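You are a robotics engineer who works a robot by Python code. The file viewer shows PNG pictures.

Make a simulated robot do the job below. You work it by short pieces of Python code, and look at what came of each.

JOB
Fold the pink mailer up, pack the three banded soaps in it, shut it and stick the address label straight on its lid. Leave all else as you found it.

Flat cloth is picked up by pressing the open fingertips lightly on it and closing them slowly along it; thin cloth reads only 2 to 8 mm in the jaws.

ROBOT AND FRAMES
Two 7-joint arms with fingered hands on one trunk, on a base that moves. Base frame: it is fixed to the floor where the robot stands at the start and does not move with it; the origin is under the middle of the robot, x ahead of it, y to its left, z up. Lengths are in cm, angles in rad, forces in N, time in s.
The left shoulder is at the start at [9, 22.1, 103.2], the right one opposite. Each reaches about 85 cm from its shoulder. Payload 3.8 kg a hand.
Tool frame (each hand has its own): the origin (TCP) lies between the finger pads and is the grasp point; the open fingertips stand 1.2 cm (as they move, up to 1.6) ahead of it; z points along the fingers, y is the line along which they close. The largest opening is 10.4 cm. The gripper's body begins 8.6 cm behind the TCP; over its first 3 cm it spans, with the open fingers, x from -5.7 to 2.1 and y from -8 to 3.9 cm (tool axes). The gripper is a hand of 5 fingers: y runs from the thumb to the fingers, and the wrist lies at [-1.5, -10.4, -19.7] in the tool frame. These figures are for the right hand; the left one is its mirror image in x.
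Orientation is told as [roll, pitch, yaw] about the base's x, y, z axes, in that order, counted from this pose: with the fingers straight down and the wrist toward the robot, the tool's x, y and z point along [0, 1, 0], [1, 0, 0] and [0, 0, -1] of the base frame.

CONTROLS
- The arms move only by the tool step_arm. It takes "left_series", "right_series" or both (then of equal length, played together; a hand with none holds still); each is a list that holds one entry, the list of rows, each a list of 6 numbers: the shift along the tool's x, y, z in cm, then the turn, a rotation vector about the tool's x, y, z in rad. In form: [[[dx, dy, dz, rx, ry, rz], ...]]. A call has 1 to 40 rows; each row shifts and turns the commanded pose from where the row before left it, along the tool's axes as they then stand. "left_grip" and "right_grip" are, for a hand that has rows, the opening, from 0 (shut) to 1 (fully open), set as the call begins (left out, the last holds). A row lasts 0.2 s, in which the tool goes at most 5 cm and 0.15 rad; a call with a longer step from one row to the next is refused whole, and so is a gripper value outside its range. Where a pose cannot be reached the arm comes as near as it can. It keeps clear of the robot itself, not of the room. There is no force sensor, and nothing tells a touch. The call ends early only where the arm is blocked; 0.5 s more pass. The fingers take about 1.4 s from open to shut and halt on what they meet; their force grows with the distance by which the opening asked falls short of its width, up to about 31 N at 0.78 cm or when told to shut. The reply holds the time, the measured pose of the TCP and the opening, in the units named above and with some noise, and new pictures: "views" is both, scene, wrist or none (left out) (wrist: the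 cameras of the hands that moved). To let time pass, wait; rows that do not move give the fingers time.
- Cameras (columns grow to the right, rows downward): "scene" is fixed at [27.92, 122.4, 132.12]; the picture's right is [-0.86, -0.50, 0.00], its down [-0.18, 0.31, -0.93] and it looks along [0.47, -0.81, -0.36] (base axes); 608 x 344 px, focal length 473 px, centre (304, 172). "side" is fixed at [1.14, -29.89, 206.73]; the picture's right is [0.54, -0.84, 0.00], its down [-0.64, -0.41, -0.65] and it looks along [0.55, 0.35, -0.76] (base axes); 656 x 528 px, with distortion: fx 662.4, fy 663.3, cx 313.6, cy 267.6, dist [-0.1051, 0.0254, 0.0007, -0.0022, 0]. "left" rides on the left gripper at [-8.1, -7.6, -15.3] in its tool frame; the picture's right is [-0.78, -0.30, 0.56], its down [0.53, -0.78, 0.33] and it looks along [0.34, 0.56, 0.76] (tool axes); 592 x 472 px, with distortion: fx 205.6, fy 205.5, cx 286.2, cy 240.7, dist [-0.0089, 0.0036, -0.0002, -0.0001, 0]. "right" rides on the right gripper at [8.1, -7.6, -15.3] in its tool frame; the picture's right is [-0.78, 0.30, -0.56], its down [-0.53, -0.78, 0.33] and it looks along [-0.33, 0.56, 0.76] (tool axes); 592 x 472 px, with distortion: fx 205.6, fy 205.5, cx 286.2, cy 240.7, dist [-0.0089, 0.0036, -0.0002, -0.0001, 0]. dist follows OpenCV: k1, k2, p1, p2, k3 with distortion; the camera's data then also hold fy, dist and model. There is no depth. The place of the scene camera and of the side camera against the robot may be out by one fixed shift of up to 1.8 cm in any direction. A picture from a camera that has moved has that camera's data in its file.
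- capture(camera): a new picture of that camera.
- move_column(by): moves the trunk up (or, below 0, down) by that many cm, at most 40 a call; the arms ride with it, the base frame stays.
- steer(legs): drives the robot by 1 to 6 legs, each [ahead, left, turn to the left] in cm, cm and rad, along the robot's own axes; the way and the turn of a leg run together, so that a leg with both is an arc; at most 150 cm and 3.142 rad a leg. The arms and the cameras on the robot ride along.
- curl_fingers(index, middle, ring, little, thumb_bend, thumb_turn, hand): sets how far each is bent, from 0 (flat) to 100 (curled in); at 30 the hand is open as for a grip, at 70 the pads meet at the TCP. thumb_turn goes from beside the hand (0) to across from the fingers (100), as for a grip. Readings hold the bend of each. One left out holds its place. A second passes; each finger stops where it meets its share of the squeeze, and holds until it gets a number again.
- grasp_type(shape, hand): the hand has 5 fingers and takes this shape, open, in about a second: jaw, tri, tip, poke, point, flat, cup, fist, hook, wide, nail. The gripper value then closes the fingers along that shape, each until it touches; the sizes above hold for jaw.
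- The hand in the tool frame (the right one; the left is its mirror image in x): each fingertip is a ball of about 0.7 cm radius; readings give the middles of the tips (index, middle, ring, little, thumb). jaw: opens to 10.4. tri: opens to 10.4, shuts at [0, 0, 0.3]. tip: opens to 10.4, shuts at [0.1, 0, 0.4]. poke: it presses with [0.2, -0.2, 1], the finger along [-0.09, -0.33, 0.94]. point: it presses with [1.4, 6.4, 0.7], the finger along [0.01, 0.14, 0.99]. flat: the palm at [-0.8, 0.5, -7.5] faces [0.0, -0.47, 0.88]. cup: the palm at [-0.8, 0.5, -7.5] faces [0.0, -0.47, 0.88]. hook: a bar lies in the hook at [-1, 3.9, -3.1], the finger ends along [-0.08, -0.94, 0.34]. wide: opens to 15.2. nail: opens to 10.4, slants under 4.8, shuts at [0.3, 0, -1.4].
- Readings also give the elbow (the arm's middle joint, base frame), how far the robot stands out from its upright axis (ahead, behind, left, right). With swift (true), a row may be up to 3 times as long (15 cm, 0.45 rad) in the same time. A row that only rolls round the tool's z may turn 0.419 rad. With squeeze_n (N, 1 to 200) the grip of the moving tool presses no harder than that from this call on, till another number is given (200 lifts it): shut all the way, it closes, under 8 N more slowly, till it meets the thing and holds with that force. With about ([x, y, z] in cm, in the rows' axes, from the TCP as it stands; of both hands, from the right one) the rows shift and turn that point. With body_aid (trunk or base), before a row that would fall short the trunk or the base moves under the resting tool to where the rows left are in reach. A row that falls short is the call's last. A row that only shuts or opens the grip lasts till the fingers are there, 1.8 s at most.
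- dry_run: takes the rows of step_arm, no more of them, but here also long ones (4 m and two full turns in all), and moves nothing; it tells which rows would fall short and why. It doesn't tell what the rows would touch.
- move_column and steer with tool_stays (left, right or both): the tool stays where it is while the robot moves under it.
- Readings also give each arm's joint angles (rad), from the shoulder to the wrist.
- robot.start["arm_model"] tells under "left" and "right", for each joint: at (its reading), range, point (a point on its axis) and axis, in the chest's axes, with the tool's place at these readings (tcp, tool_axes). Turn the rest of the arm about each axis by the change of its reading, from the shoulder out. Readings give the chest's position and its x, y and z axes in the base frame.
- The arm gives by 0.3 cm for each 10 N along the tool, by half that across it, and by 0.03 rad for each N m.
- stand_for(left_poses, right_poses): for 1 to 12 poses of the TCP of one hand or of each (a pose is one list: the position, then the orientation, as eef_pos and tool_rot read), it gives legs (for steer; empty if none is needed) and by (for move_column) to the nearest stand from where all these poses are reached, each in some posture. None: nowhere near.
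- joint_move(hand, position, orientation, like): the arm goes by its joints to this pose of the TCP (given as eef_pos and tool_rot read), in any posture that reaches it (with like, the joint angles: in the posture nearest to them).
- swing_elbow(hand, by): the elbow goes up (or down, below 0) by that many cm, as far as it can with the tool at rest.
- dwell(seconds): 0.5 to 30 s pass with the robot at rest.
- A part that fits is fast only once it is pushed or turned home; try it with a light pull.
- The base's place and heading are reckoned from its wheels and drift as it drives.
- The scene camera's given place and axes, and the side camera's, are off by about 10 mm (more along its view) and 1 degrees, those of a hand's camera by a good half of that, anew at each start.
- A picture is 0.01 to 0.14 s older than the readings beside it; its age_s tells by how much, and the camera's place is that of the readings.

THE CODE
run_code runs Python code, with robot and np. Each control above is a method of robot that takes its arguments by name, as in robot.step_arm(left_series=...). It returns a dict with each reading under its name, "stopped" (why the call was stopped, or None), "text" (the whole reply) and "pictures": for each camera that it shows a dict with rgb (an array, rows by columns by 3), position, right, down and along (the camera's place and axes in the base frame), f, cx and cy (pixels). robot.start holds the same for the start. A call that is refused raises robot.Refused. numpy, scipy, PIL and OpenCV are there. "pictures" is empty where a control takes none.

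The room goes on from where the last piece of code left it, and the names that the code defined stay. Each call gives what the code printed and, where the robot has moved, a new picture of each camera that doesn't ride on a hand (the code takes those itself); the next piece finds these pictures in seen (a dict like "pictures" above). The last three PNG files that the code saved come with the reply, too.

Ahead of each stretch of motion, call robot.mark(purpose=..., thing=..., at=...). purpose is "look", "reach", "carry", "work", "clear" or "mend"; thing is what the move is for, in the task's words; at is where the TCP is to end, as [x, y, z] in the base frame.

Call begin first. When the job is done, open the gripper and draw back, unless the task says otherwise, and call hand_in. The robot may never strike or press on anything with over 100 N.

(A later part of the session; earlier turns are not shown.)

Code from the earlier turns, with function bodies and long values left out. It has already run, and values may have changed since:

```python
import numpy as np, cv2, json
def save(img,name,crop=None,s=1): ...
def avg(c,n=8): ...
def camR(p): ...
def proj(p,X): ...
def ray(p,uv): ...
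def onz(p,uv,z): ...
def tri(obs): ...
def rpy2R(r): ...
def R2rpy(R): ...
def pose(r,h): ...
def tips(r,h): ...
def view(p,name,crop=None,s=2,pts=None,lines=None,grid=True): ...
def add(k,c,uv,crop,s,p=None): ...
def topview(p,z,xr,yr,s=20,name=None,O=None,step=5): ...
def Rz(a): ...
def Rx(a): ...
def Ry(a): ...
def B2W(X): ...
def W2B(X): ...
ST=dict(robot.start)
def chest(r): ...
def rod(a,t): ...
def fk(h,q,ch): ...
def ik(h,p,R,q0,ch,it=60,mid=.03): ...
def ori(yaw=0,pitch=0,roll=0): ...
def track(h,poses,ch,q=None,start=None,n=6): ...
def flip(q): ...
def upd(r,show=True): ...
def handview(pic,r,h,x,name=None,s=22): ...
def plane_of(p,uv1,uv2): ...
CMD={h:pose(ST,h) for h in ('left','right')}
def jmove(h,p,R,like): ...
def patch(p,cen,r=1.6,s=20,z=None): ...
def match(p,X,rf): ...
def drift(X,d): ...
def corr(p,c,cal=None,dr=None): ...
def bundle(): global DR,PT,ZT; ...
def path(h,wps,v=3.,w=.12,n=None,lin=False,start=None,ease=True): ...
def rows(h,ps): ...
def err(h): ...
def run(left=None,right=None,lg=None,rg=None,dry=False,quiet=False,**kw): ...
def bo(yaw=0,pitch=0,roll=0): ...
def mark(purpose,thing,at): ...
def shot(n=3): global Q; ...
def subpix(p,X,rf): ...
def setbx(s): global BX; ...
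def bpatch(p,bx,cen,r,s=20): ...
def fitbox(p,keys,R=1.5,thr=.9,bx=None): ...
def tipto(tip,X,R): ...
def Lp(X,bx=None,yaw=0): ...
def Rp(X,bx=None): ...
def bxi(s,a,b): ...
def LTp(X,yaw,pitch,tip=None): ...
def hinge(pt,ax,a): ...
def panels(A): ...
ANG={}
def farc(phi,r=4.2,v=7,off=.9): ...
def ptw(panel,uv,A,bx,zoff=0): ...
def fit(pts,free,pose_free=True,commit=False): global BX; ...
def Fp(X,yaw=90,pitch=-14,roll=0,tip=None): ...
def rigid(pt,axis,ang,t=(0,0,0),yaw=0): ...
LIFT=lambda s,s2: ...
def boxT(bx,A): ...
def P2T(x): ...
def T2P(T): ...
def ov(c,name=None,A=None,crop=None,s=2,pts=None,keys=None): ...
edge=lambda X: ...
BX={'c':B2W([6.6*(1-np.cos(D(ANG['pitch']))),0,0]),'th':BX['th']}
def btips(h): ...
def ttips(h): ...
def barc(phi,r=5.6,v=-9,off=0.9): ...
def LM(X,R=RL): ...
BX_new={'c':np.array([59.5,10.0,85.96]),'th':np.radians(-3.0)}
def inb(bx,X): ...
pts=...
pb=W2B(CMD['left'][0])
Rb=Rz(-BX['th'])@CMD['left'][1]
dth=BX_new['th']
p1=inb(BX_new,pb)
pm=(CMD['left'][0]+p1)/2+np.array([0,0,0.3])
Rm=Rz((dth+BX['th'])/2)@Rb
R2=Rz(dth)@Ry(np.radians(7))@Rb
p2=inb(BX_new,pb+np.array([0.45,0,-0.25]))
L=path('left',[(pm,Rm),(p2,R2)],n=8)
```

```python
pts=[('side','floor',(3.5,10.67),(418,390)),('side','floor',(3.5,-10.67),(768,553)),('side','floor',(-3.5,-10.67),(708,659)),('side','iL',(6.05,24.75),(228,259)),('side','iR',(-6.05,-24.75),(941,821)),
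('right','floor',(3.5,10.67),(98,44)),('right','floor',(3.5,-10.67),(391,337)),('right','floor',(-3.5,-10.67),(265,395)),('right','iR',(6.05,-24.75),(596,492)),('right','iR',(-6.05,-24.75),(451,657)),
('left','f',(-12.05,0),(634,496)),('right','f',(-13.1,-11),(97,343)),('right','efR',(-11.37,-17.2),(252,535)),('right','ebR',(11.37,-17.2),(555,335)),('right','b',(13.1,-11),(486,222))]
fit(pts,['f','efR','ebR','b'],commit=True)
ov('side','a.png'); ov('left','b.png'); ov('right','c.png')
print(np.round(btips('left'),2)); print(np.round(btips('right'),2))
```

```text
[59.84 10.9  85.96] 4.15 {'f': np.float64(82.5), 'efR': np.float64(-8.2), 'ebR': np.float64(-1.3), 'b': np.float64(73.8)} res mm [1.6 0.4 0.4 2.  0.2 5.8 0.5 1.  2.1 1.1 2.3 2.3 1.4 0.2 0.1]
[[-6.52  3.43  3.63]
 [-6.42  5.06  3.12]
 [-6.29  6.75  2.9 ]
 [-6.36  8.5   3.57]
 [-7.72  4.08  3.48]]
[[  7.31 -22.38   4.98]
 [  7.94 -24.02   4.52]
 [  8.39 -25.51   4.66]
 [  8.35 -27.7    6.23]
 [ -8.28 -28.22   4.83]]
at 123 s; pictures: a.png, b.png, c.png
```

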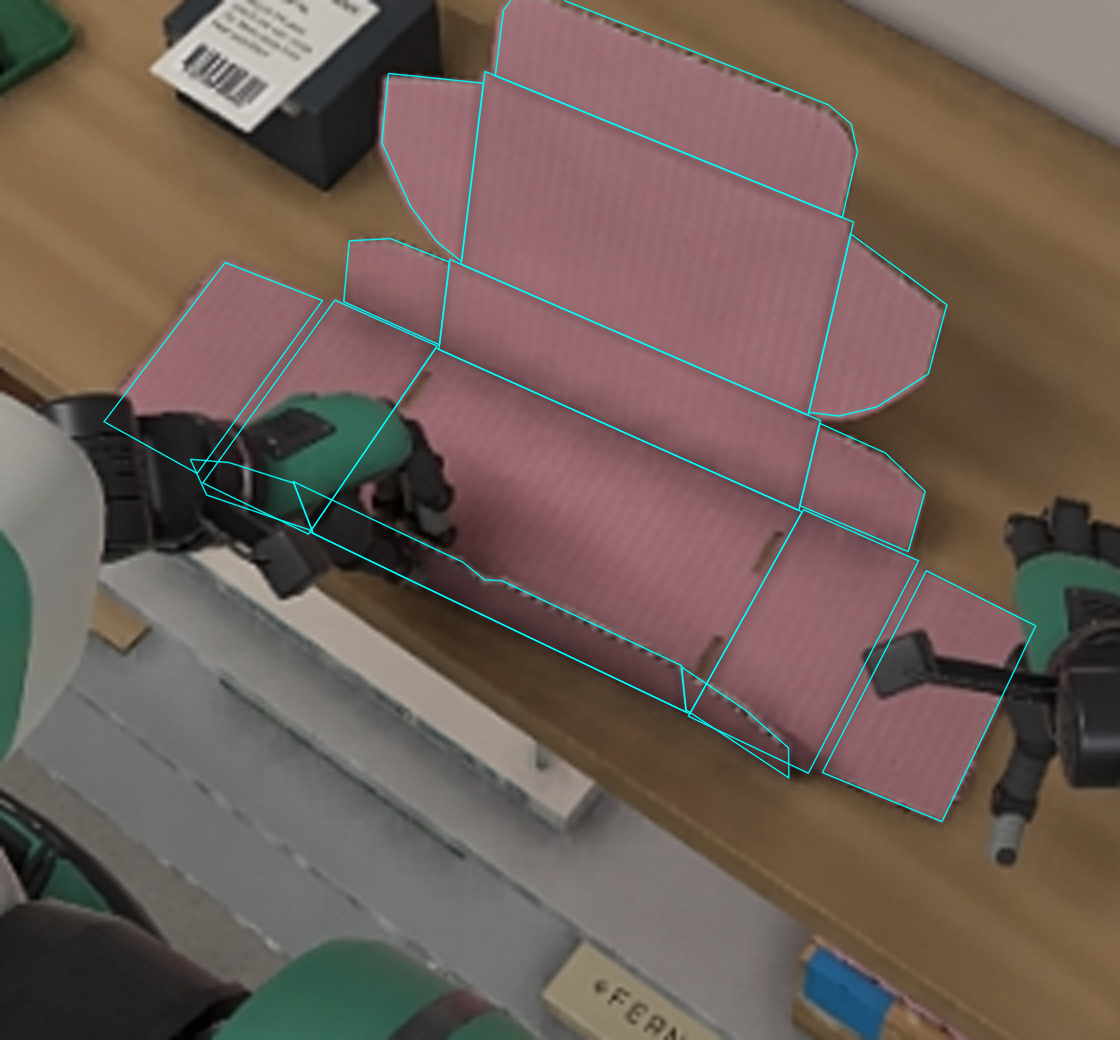

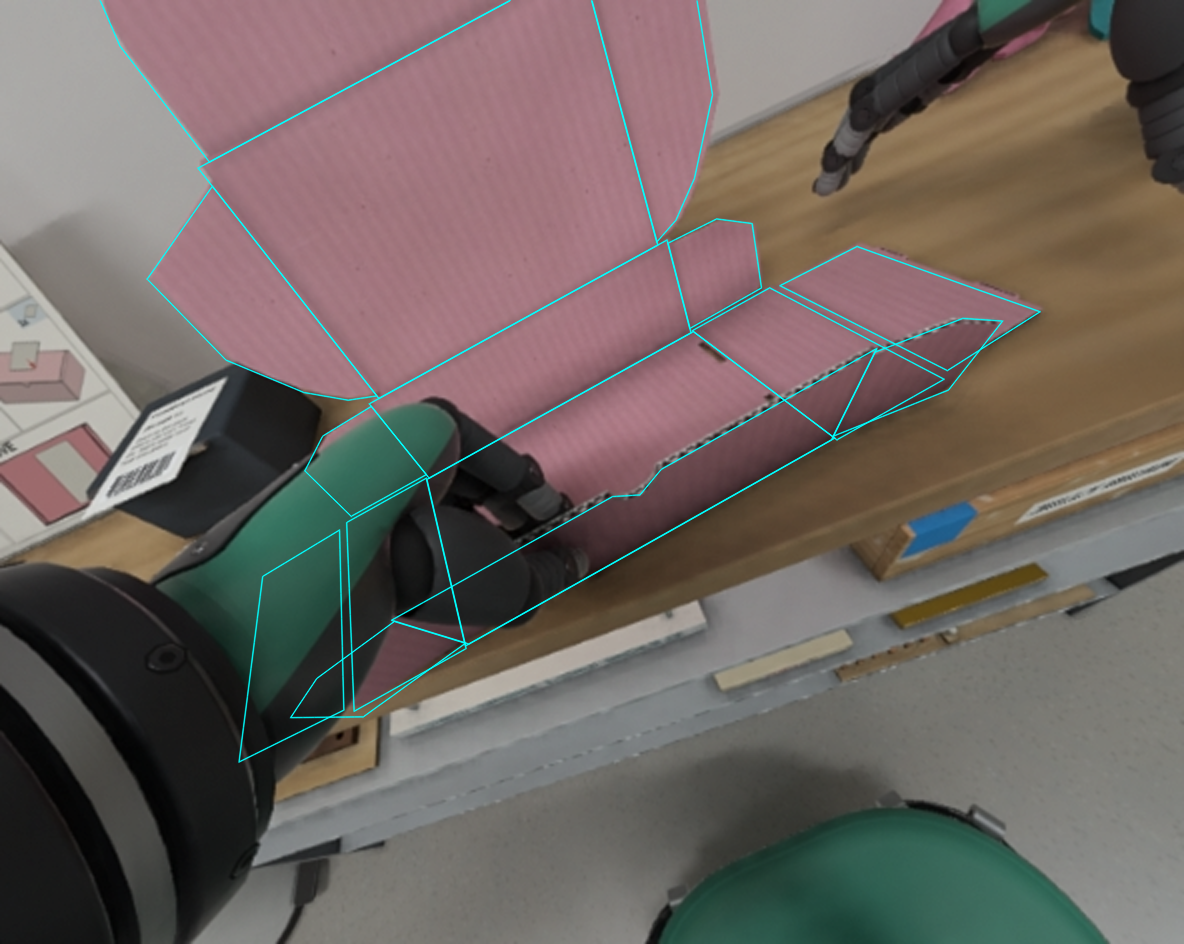

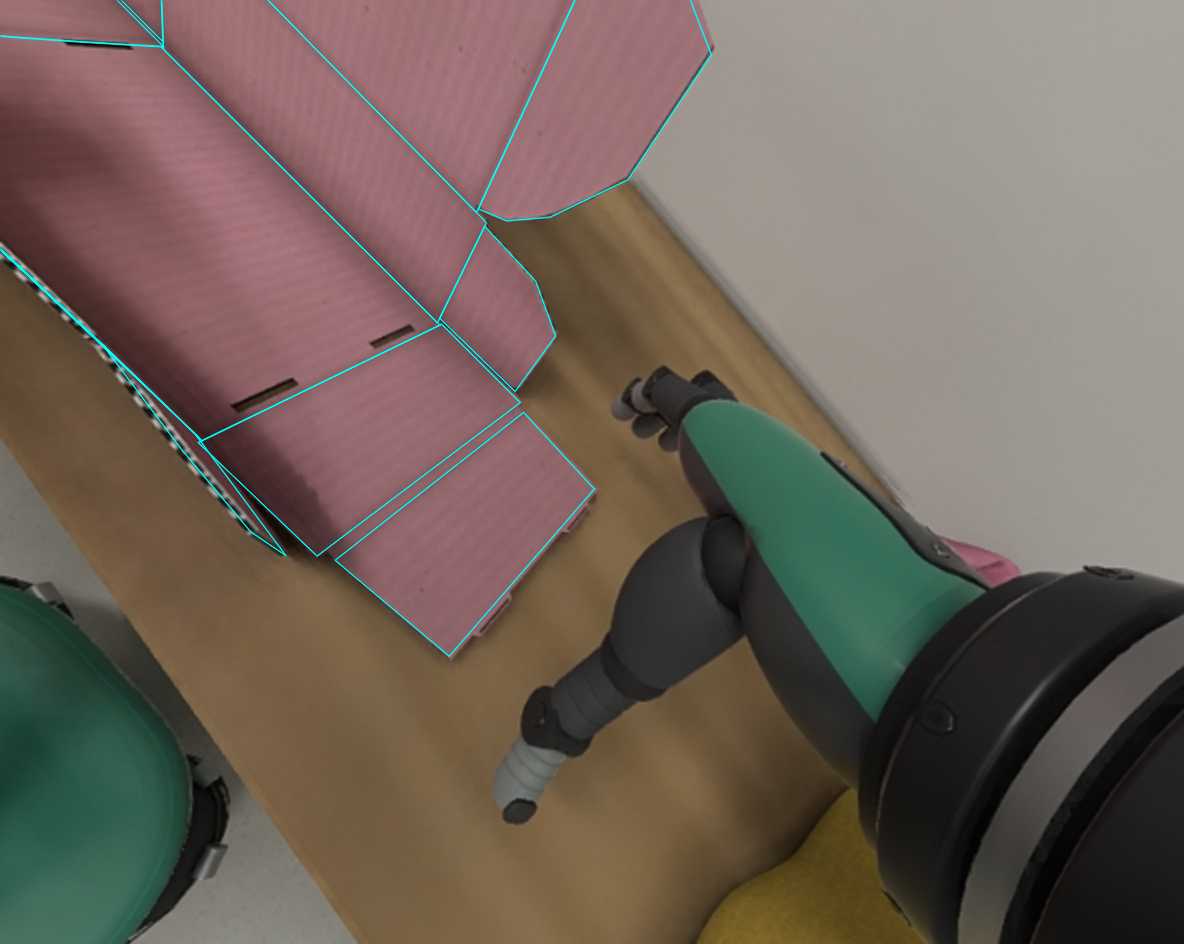

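```python
def TP(tip,X,yaw,pitch,roll=0):
    R=bo(yaw,pitch,roll); return (B2W(X)-R@np.array(tip),R)
wi=np.array([0.67,8.2,-1.49]); wt=np.array([0.14,-8.43,-1.45])
Rw=[TP(wi,[10.6,-18.8,3.6],10,13,8),TP(wi,[10.6,-15.6,3.0],6,15,8),TP(wi,[7.6,-15.0,3.0],5,13,8),TP(wi,[5.2,-13.9,3.1],4,1,8)]
R_=path('right',Rw,n=14)
for p,R in R_: print(np.round(W2B(p+R@wi),1),np.round(W2B(p+R@wt),1))
pL,RL_=CMD['left']
L=path('left',[(pL+np.array([0,0,-0.4]),RL_)],n=3); L=L+[L[-1]]*11
r=run(left=L,right=R_,dry=True)
```

```text
[  7.8 -22.2   4.9] [ -7.9 -27.6   5.2]
[  8.9 -21.5   4.7] [ -7.  -26.4   5.8]
[  9.7 -20.7   4.4] [ -6.2 -25.1   6.3]
[ 10.3 -19.8   4. ] [ -5.7 -23.7   6.8]
[ 10.6 -18.9   3.6] [ -5.3 -22.2   7.2]
[ 10.7 -17.5   3.4] [ -5.2 -20.5   7.3]
[ 10.7 -16.1   3.2] [ -5.2 -18.6   7.2]
[ 10.4 -15.5   3. ] [ -5.6 -17.7   7.1]
[  8.9 -15.2   3. ] [ -7.2 -17.3   6.9]
[  7.5 -15.    3. ] [ -8.7 -16.9   6.5]
[  6.6 -14.7   3.2] [ -9.7 -16.5   5.8]
[  5.9 -14.4   3.3] [-10.6 -16.1   4.9]
[  5.4 -14.1   3.2] [-11.2 -15.8   3.8]
[  5.2 -13.9   3.1] [-11.4 -15.6   3.3]
every row is in reach
left fingertips at the last pose, as now bent (base frame): [[53.1, 13.8, 88.8], [53.1, 15.4, 88.4], [53.1, 17.1, 88.2], [53.0, 18.9, 88.8], [51.9, 14.4, 88.7]]
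right fingertips at the last pose, as now bent (base frame): [[66.1, -2.6, 89.1], [66.4, -4.2, 88.7], [66.6, -5.9, 88.8], [66.1, -8.0, 90.4], [49.7, -5.6, 89.3]]
at 123 s; pictures: scene, side
```

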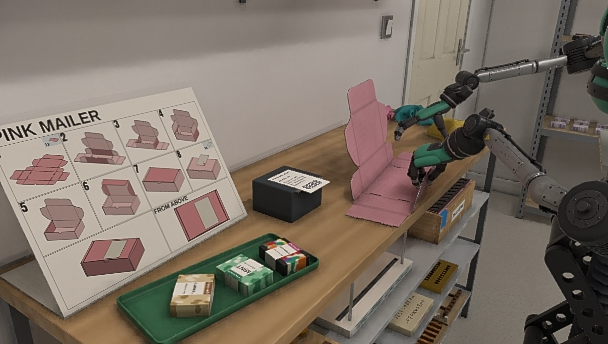

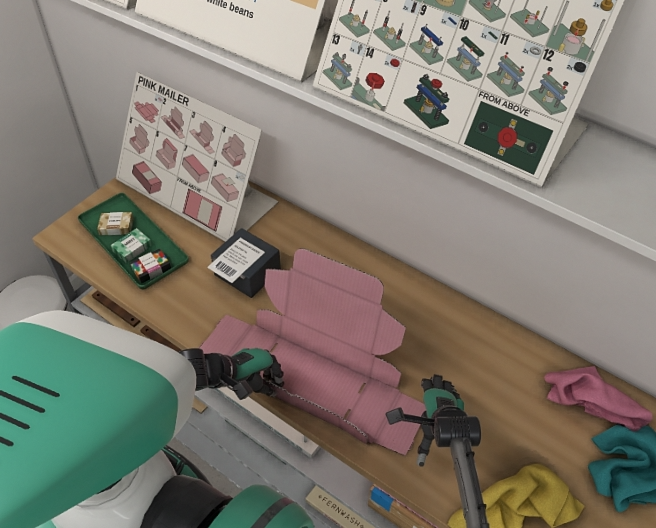

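```python
mark('work','pink mailer: fold the right ears in',R_[-1][0])
r=run(left=L,right=R_)
print(np.round(btips('right'),2))
ANG.update(ebR=55)
shot(1); ov('side','a.png'); ov('left','b.png'); ov('right','c.png')
```

```text
left t 126.0 box [-7.11  4.14  3.68] err [0.15 0.06 0.63] [-0.1  -0.35  0.1 ] gap 0.01 bend [69.0, 70.0, 71.0, 72.0, 71.0, 100.0]
right t 126.0 box [ -2.92 -14.95   1.93] err [ 0.05 -0.02  0.26] [ 0.25  0.01 -0.25] gap 15.17 bend [13.0, 16.0, 13.0, 2.0, 0.0, 100.0]
["left joints allow a turn about the tool's z of: [0.873, -1.571]", "right joints allow a turn about the tool's z of: [2.269, -3.491]"]
[[  5.51 -14.12   3.48]
 [  5.45 -15.7    2.89]
 [  5.52 -17.26   3.03]
 [  4.97 -19.38   4.61]
 [-11.35 -15.74   3.67]]
at 126 s; pictures: scene, side, a.png, b.png, c.png
```

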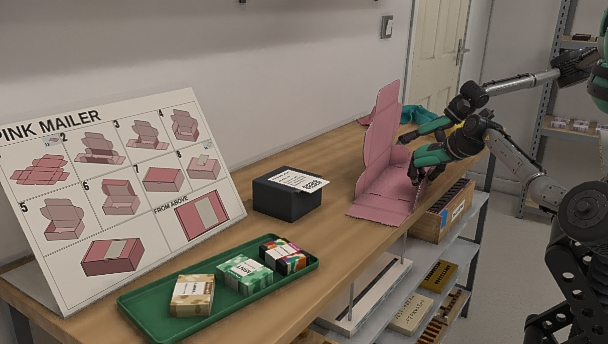

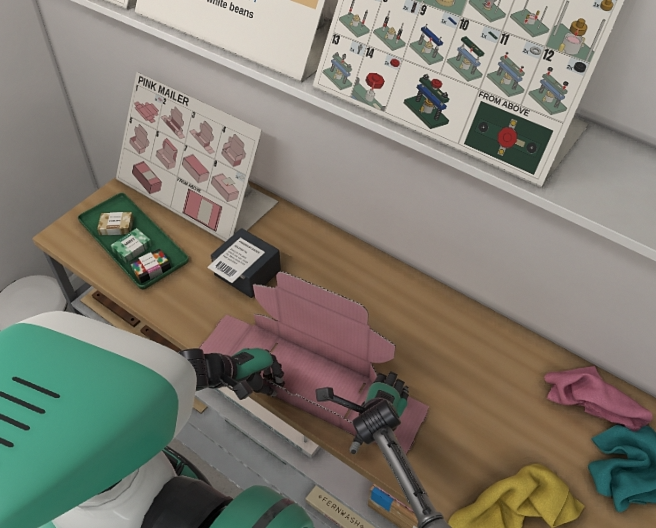

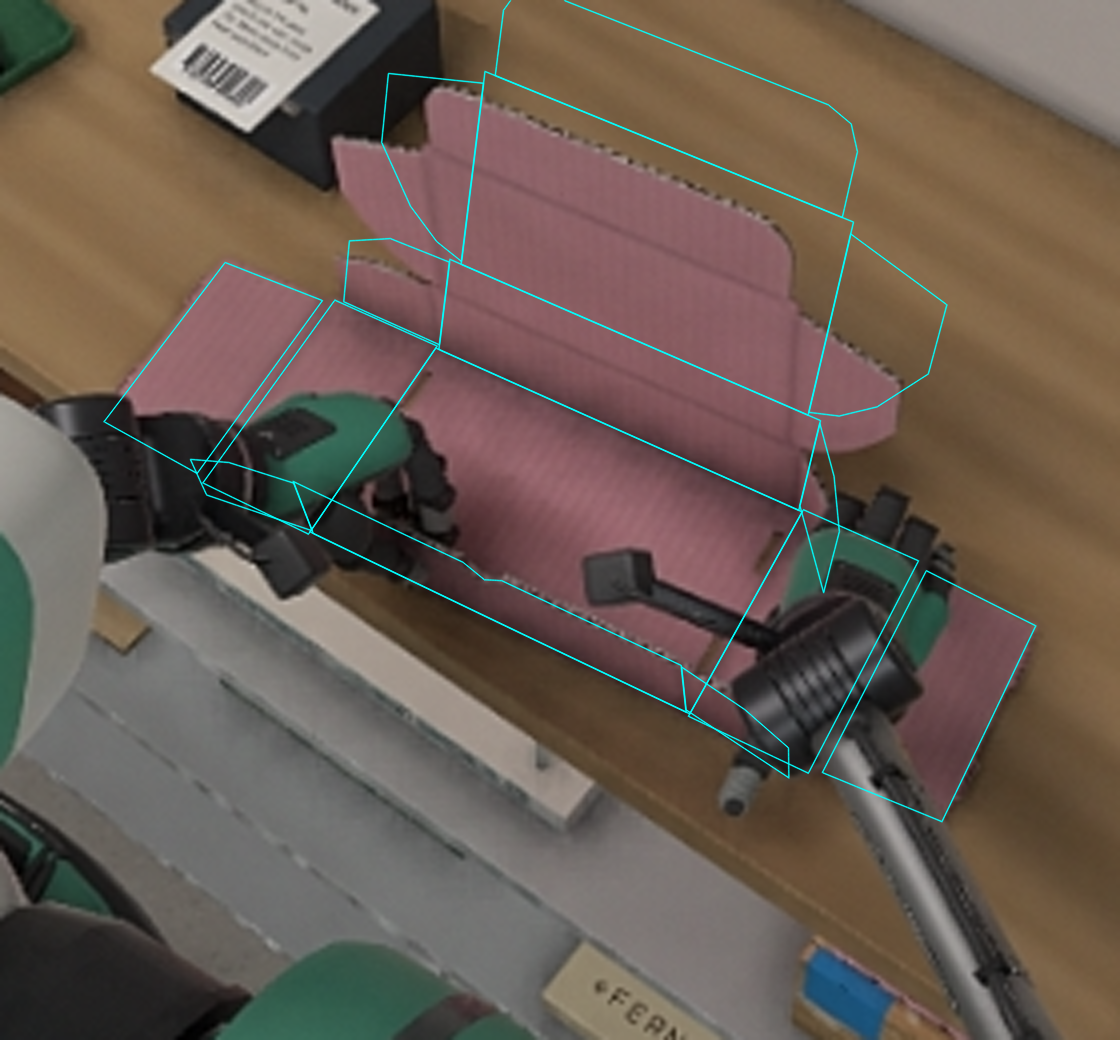

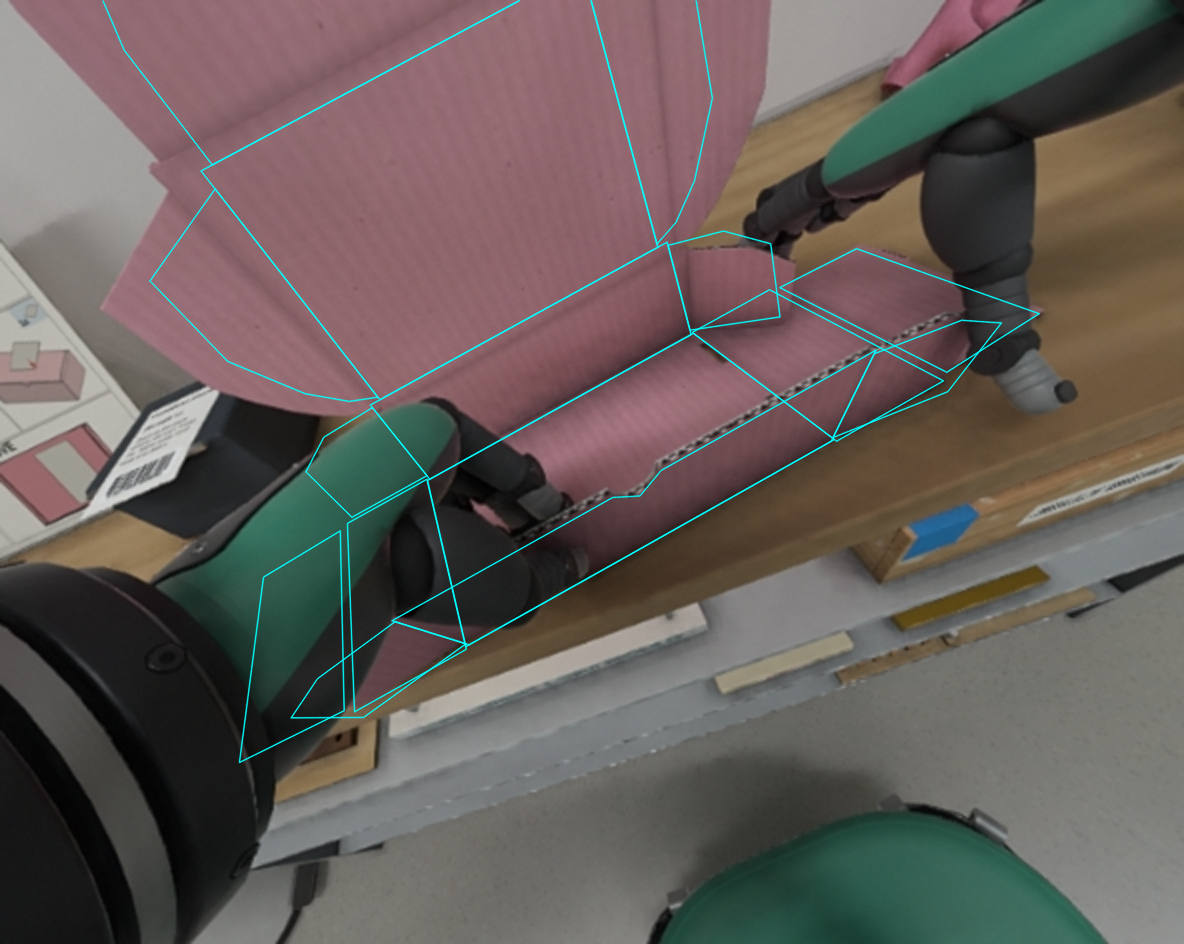

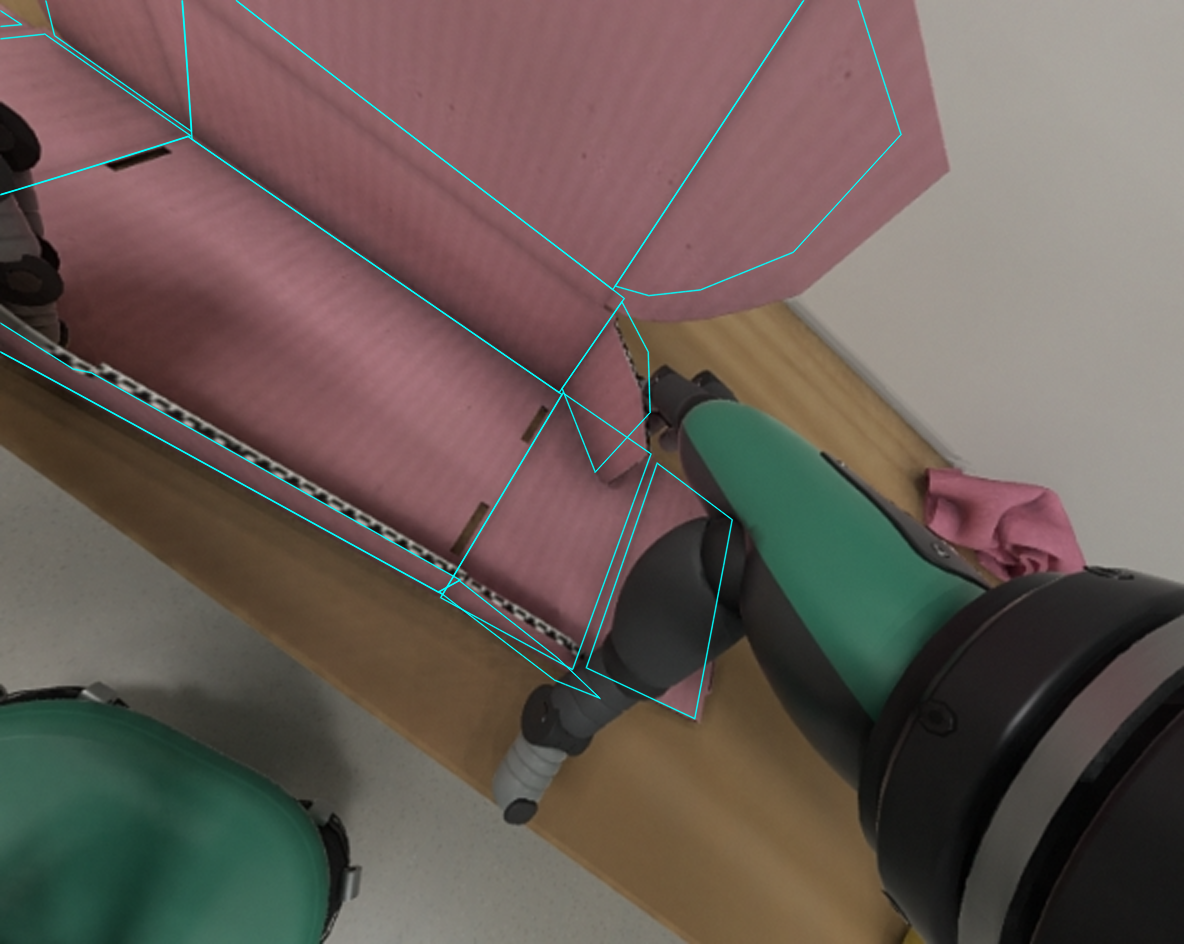

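```python
def TB(X,yaw,pitch,roll=0): return (B2W(X),bo(yaw,pitch,roll))
R_=path('right',[TB([-1.4,-14.4,3.2],3,0,8)],n=4)
r=run(right=R_,rg=0.70)
print(np.round(btips('right'),2)); print(np.round(ttips('right'),2))
ANG.update(ebR=60,efR=20,b=85)
shot(1); ov('left','b.png'); ov('right','c.png')
```

```text
right t 127.3 box [ -1.51 -14.34   3.17] err [-0.11  0.05 -0.03] [-0.31 -0.1  -0.22] gap 14.05 bend [18.0, 25.0, 23.0, 19.0, 0.0, 100.0]
["right joints allow a turn about the tool's z of: [2.269, -3.491]"]
[[  6.28 -13.62   4.31]
 [  5.34 -15.12   3.24]
 [  5.62 -16.74   3.44]
 [  5.26 -18.61   5.04]
 [ -9.32 -14.85   4.25]]
[[ 0.49  7.81 -1.08]
 [-1.09  6.8  -0.21]
 [-2.68  7.   -0.63]
 [-4.3   6.55 -2.46]
 [ 0.02 -7.83 -1.1 ]]
at 127 s; pictures: scene, side, b.png, c.png
```

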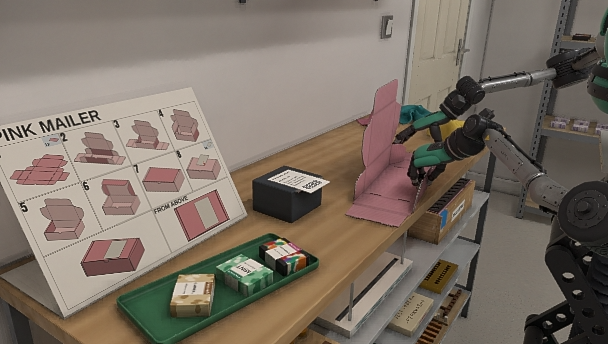

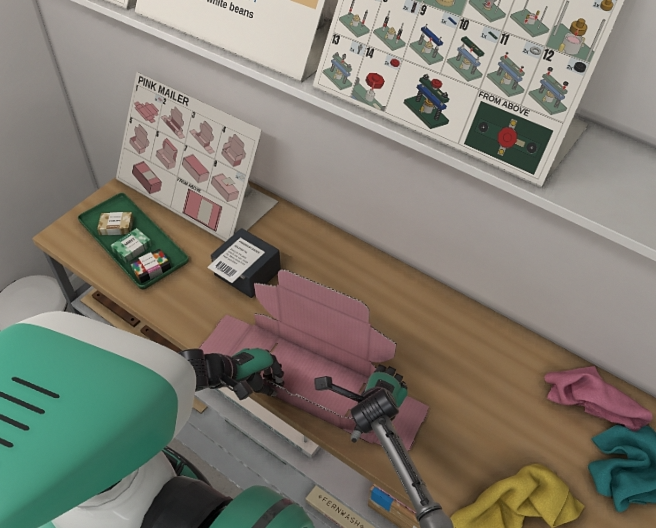

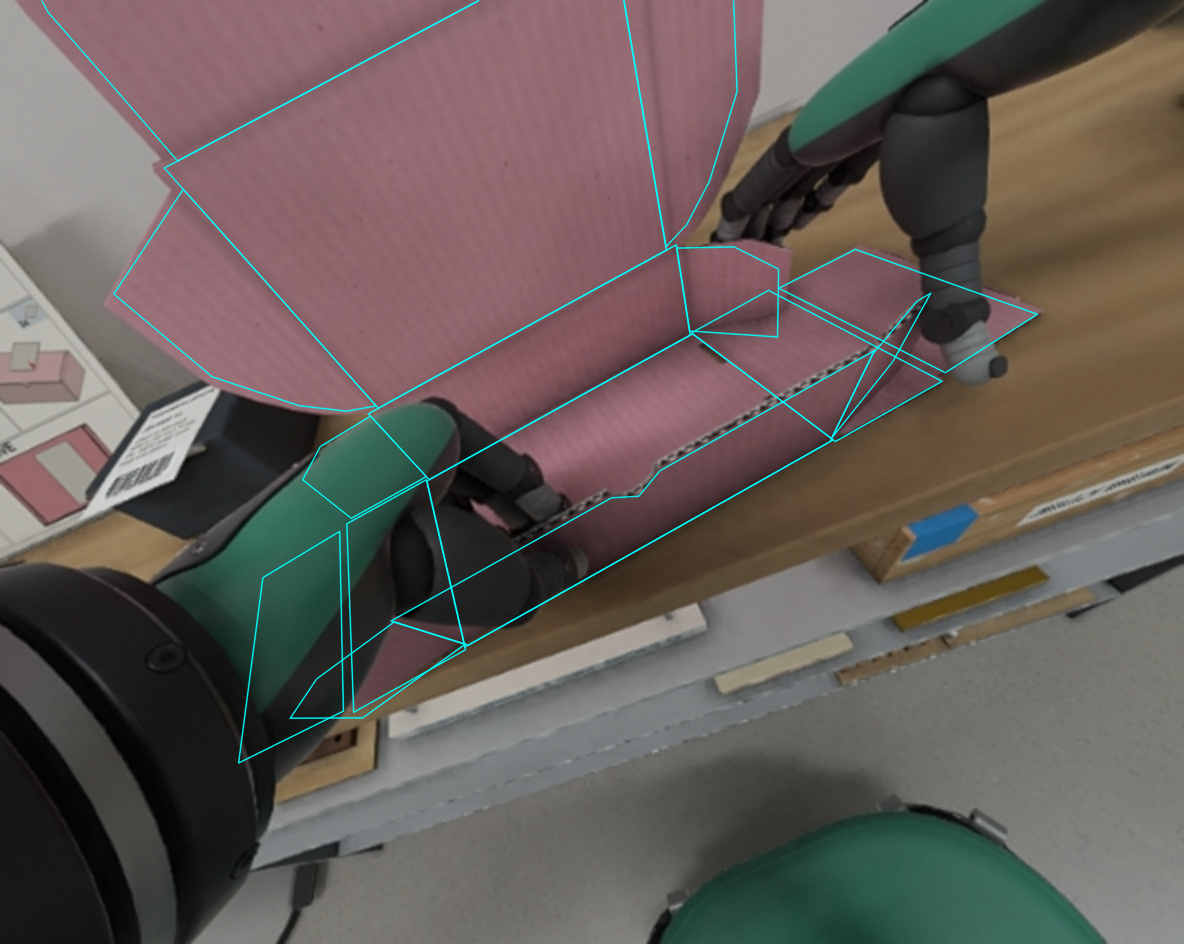

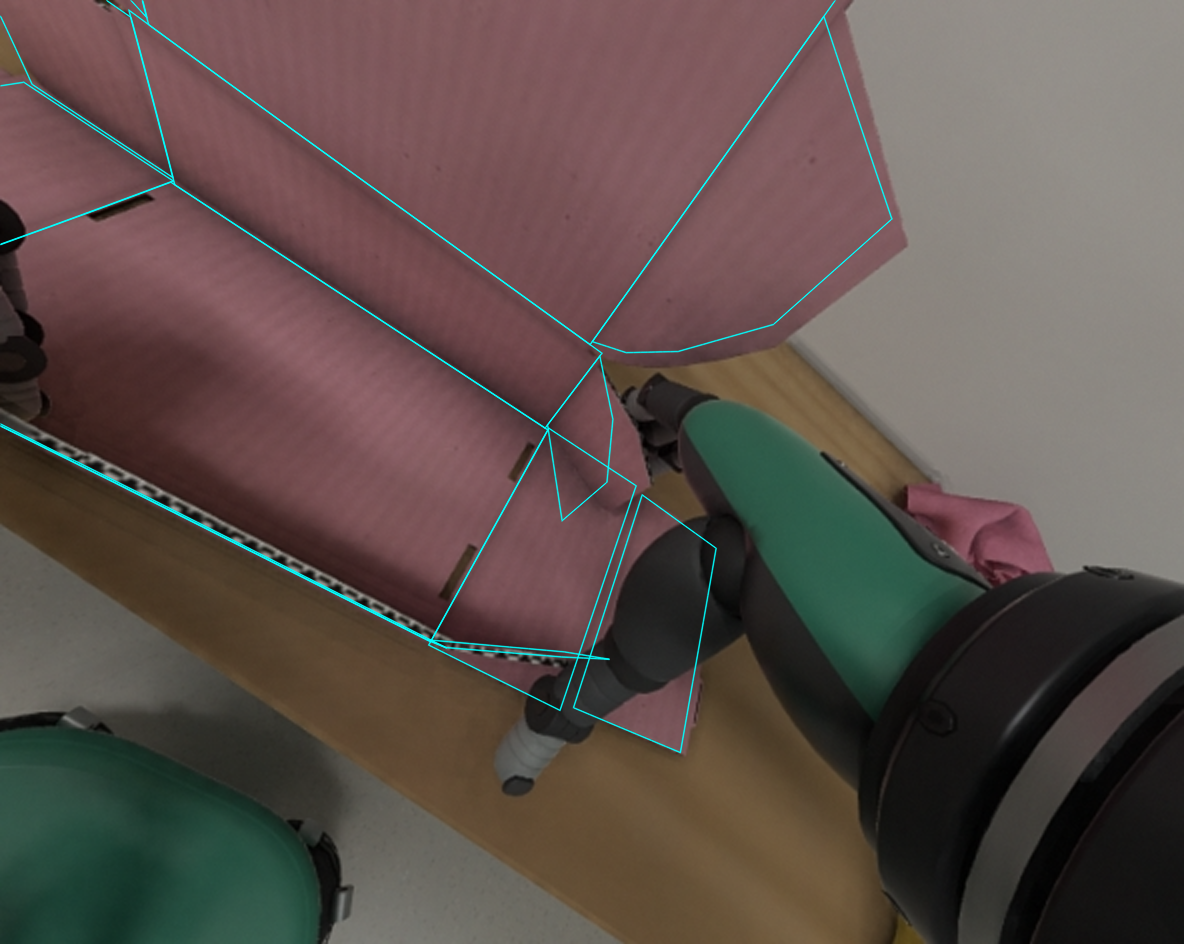

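```python
R_=path('right',[TB([-0.6,-13.9,3.5],2,0,8)],n=7)
r=run(right=R_,rg=0.42)
print(np.round(btips('right'),2)); print(np.round(ttips('right'),2))
ANG.update(ebR=60,efR=45,b=85)
shot(1); ov('left','b.png'); ov('right','c.png')
```

```text
right t 129.2 box [ -0.56 -13.9    3.62] err [0.04 0.   0.12] [-0.12 -0.24  0.04] gap 13.6 bend [20.0, 27.0, 25.0, 22.0, 0.0, 100.0]
["right joints allow a turn about the tool's z of: [2.443, -3.316]"]
[[  6.88 -13.35   4.57]
 [  6.   -14.81   3.44]
 [  6.31 -16.52   3.74]
 [  5.9  -18.2    5.34]
 [ -8.12 -14.38   4.47]]
[[ 0.41  7.46 -0.87]
 [-1.16  6.52  0.05]
 [-2.83  6.77 -0.48]
 [-4.25  6.31 -2.3 ]
 [-0.09 -7.57 -0.9 ]]
at 129 s; pictures: scene, side, b.png, c.png
```

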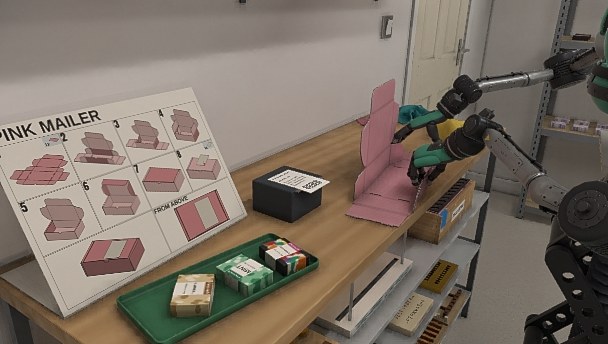

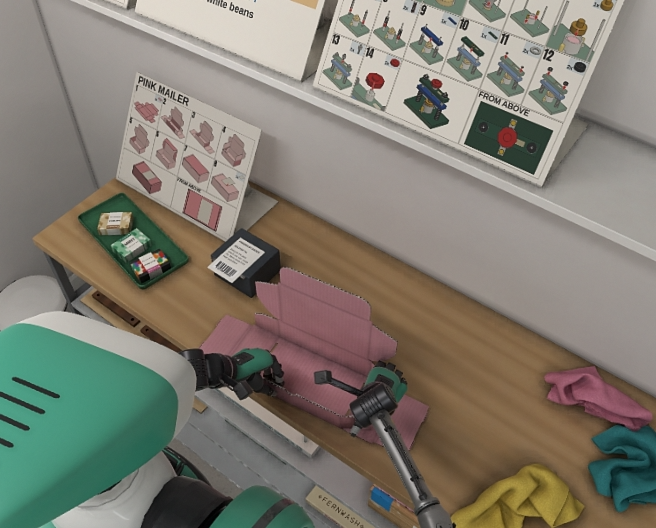

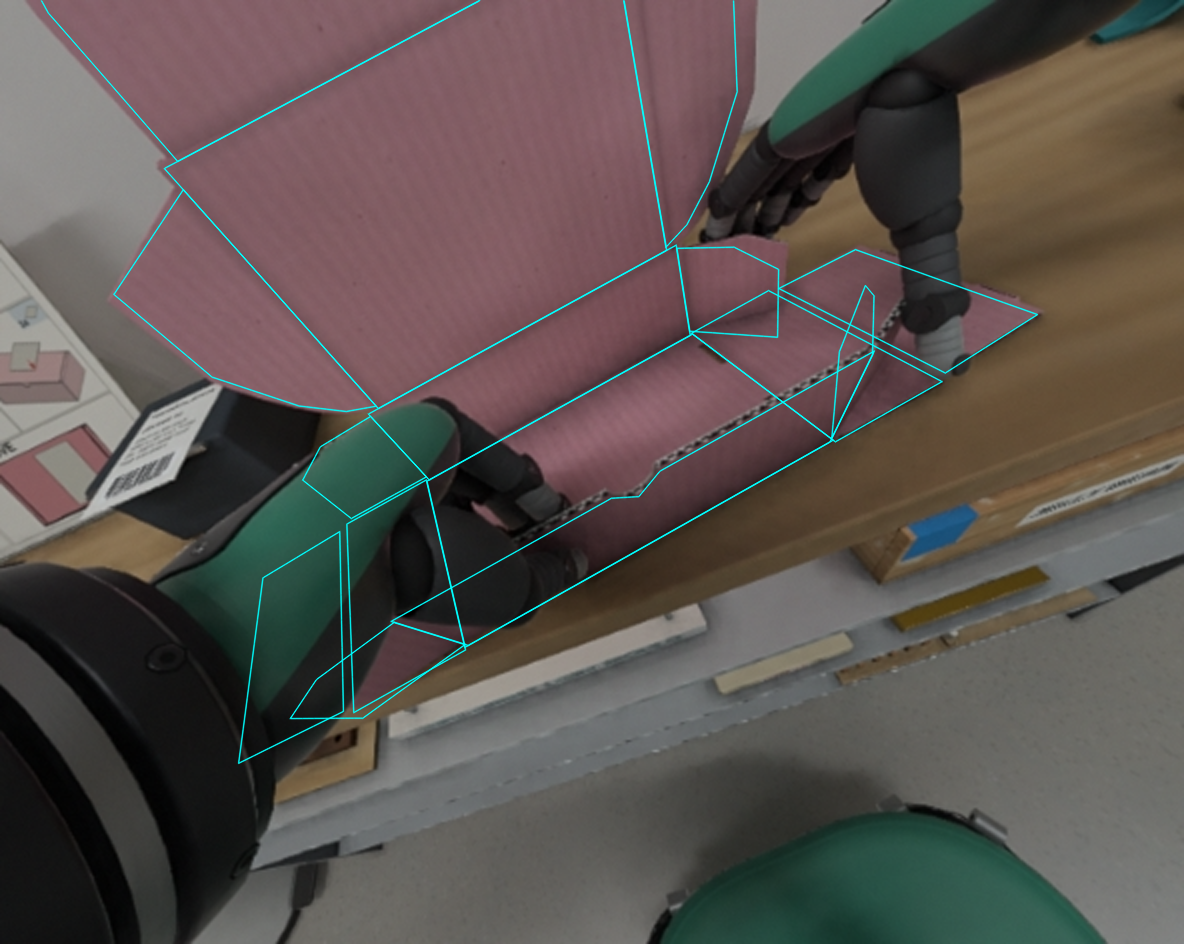

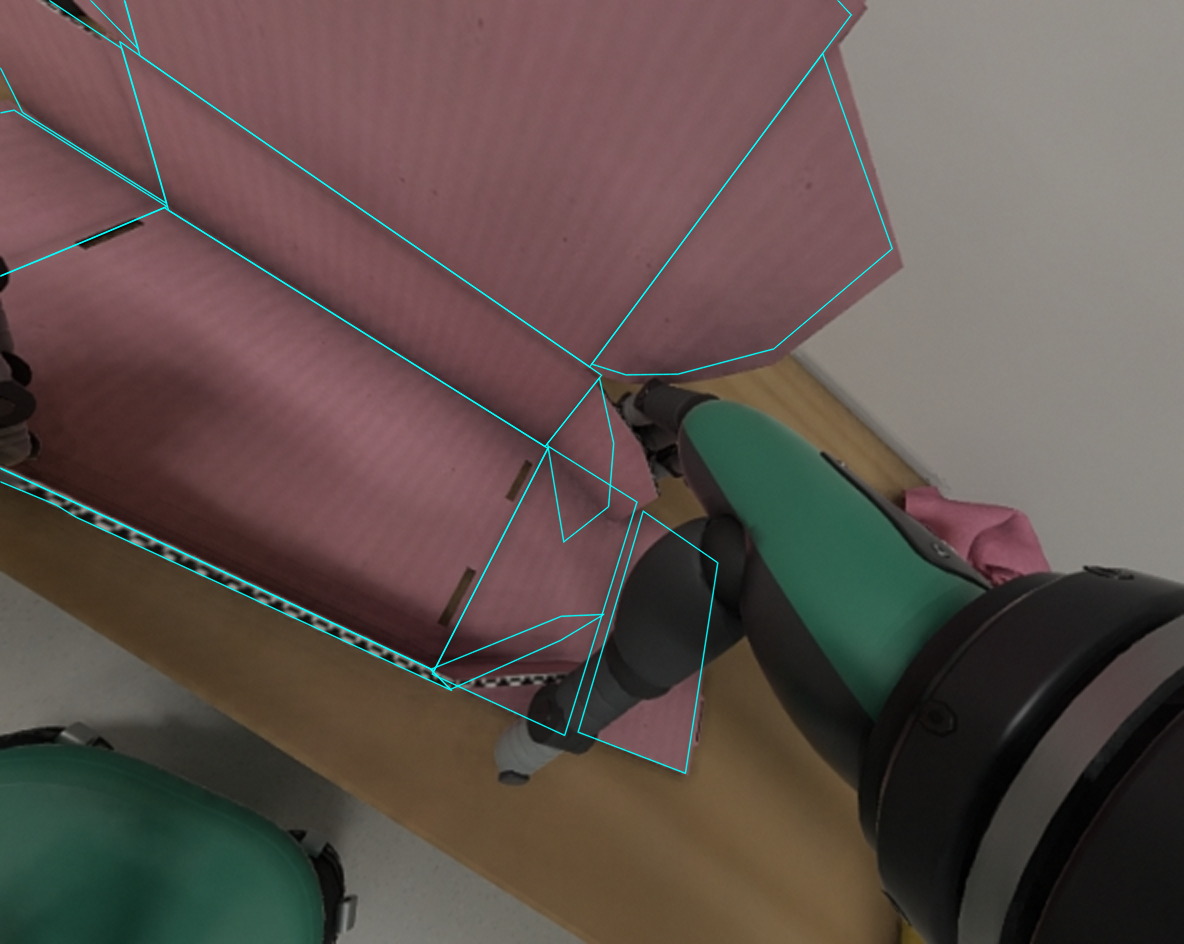

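```python
r=robot.curl_fingers(index=44,middle=44,ring=44,little=44,thumb_bend=47,hand='right'); upd(r)
print(ST['time'],ST['right_bend'],ST['right_finger_gap'],err('right'))
print(np.round(btips('right'),2)); print(np.round(ttips('right'),2))
shot(1); ov('left','b.png'); ov('right','c.png')
```

```text
130.8 [33.0, 42.0, 44.0, 45.0, 0.0, 96.0] 12.12 (array([ 0.02, -0.02,  0.1 ]), array([-0., -0.,  0.]))
[[  5.27 -12.97   3.8 ]
 [  3.75 -14.81   3.06]
 [  3.69 -16.51   3.13]
 [  3.8  -18.06   4.32]
 [ -8.14 -14.97   4.15]]
[[ 0.76  5.88 -0.09]
 [-1.11  4.3   0.4 ]
 [-2.78  4.18  0.1 ]
 [-4.16  4.23 -1.29]
 [-0.7  -7.59 -0.67]]
at 131 s; pictures: scene, side, b.png, c.png
```

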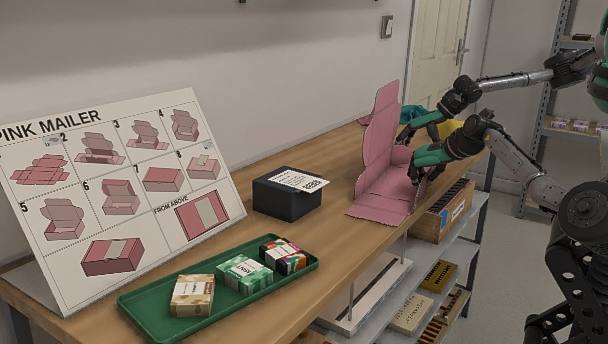

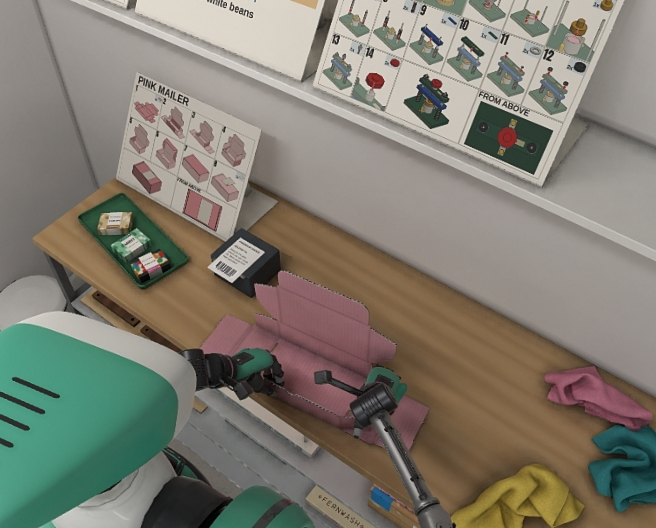

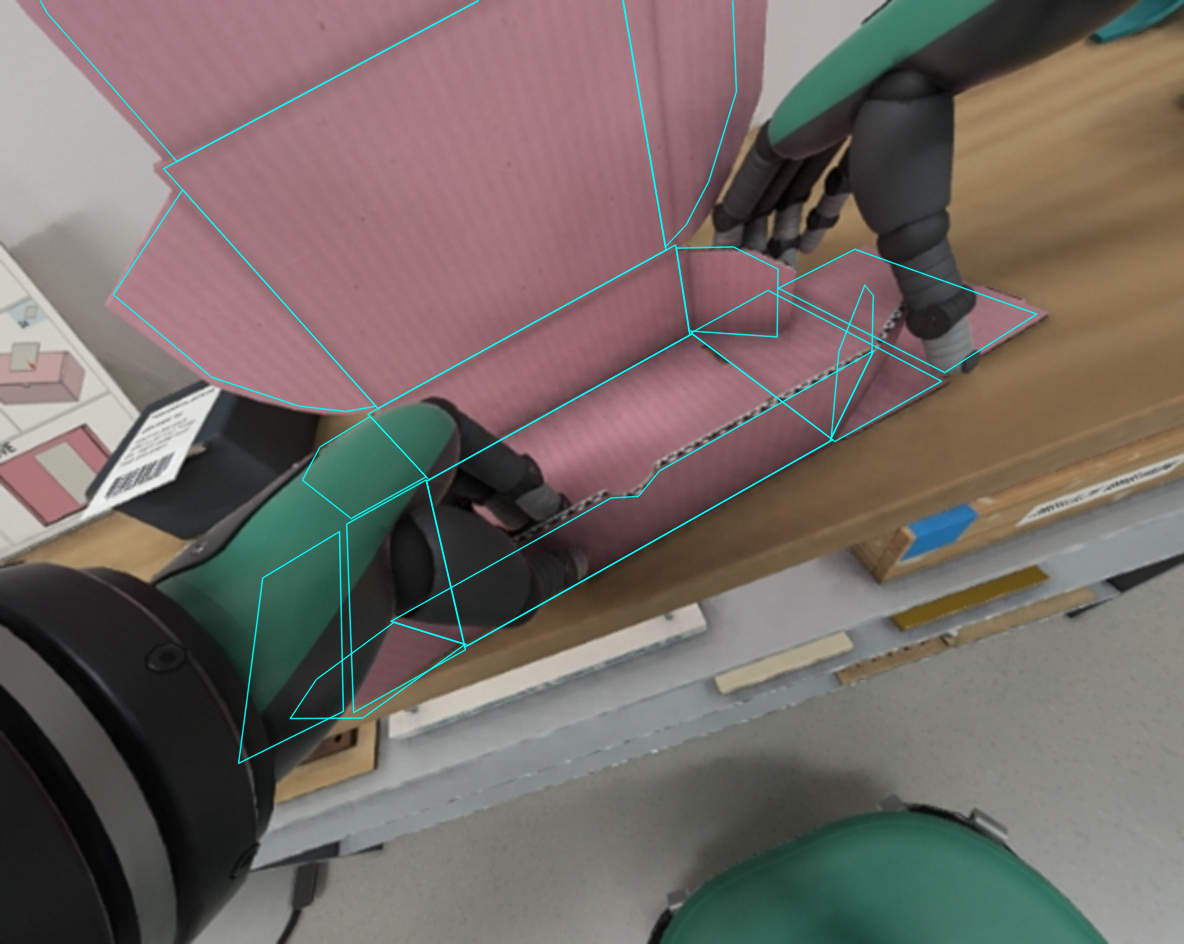

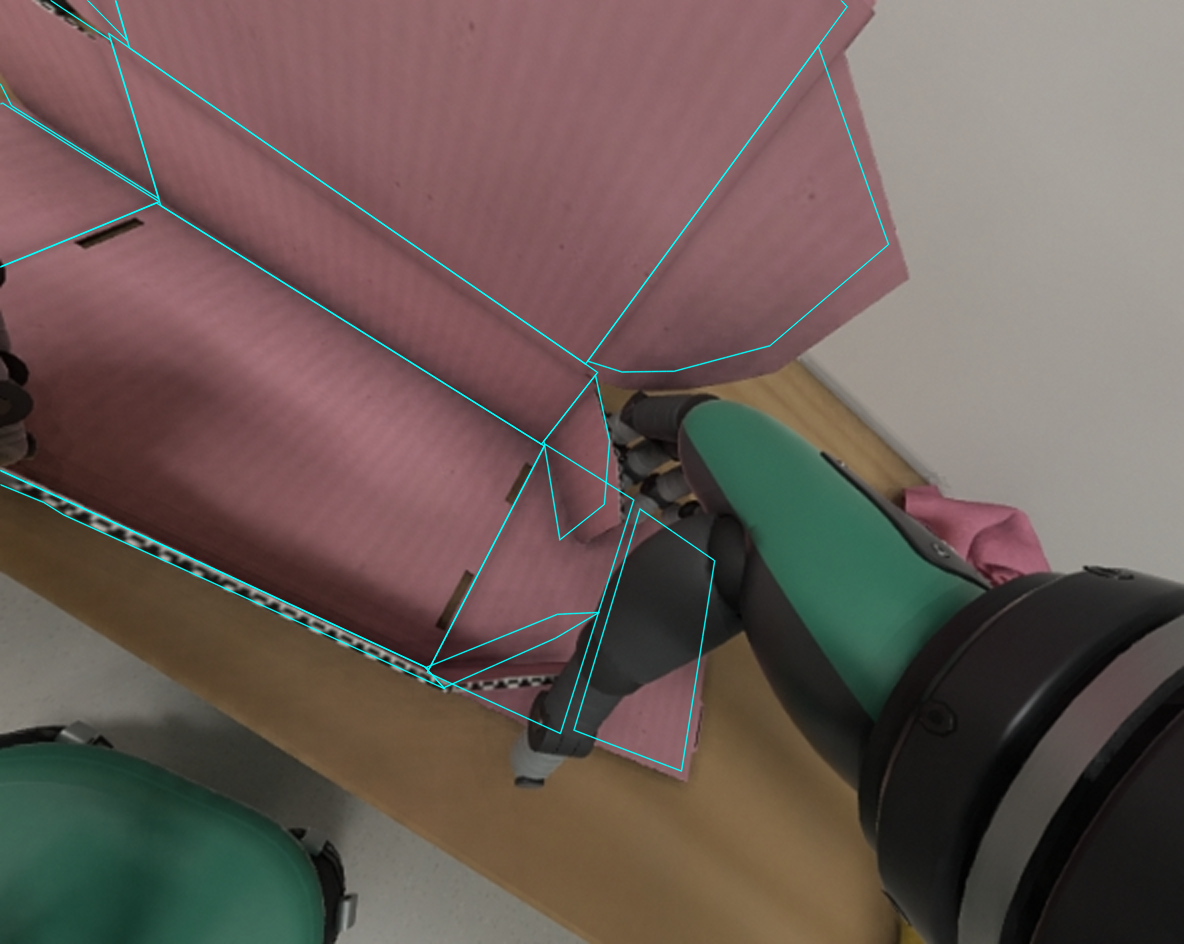

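```python
r=robot.curl_fingers(index=44,thumb_bend=47,hand='right'); upd(r)
print(ST['time'],ST['right_bend'],ST['right_finger_gap'],err('right'))
print(np.round(btips('right'),2)); print(np.round(ttips('right'),2))
shot(1); ov('left','b.png'); ov('right','c.png')
```

```text
131.9 [35.0, 44.0, 44.0, 45.0, 21.0, 99.0] 11.1 (array([ 0.1 , -0.11,  0.25]), array([-0.  , -0.  , -0.01]))
[[  4.95 -13.3    3.81]
 [  3.56 -14.92   3.14]
 [  3.75 -16.64   3.28]
 [  3.81 -18.2    4.4 ]
 [ -7.53 -14.67   3.98]]
[[ 0.56  5.48  0.03]
 [-1.1   4.04  0.47]
 [-2.78  4.18  0.1 ]
 [-4.18  4.2  -1.23]
 [-0.43 -7.04 -0.31]]
at 132 s; pictures: scene, side, b.png, c.png
```

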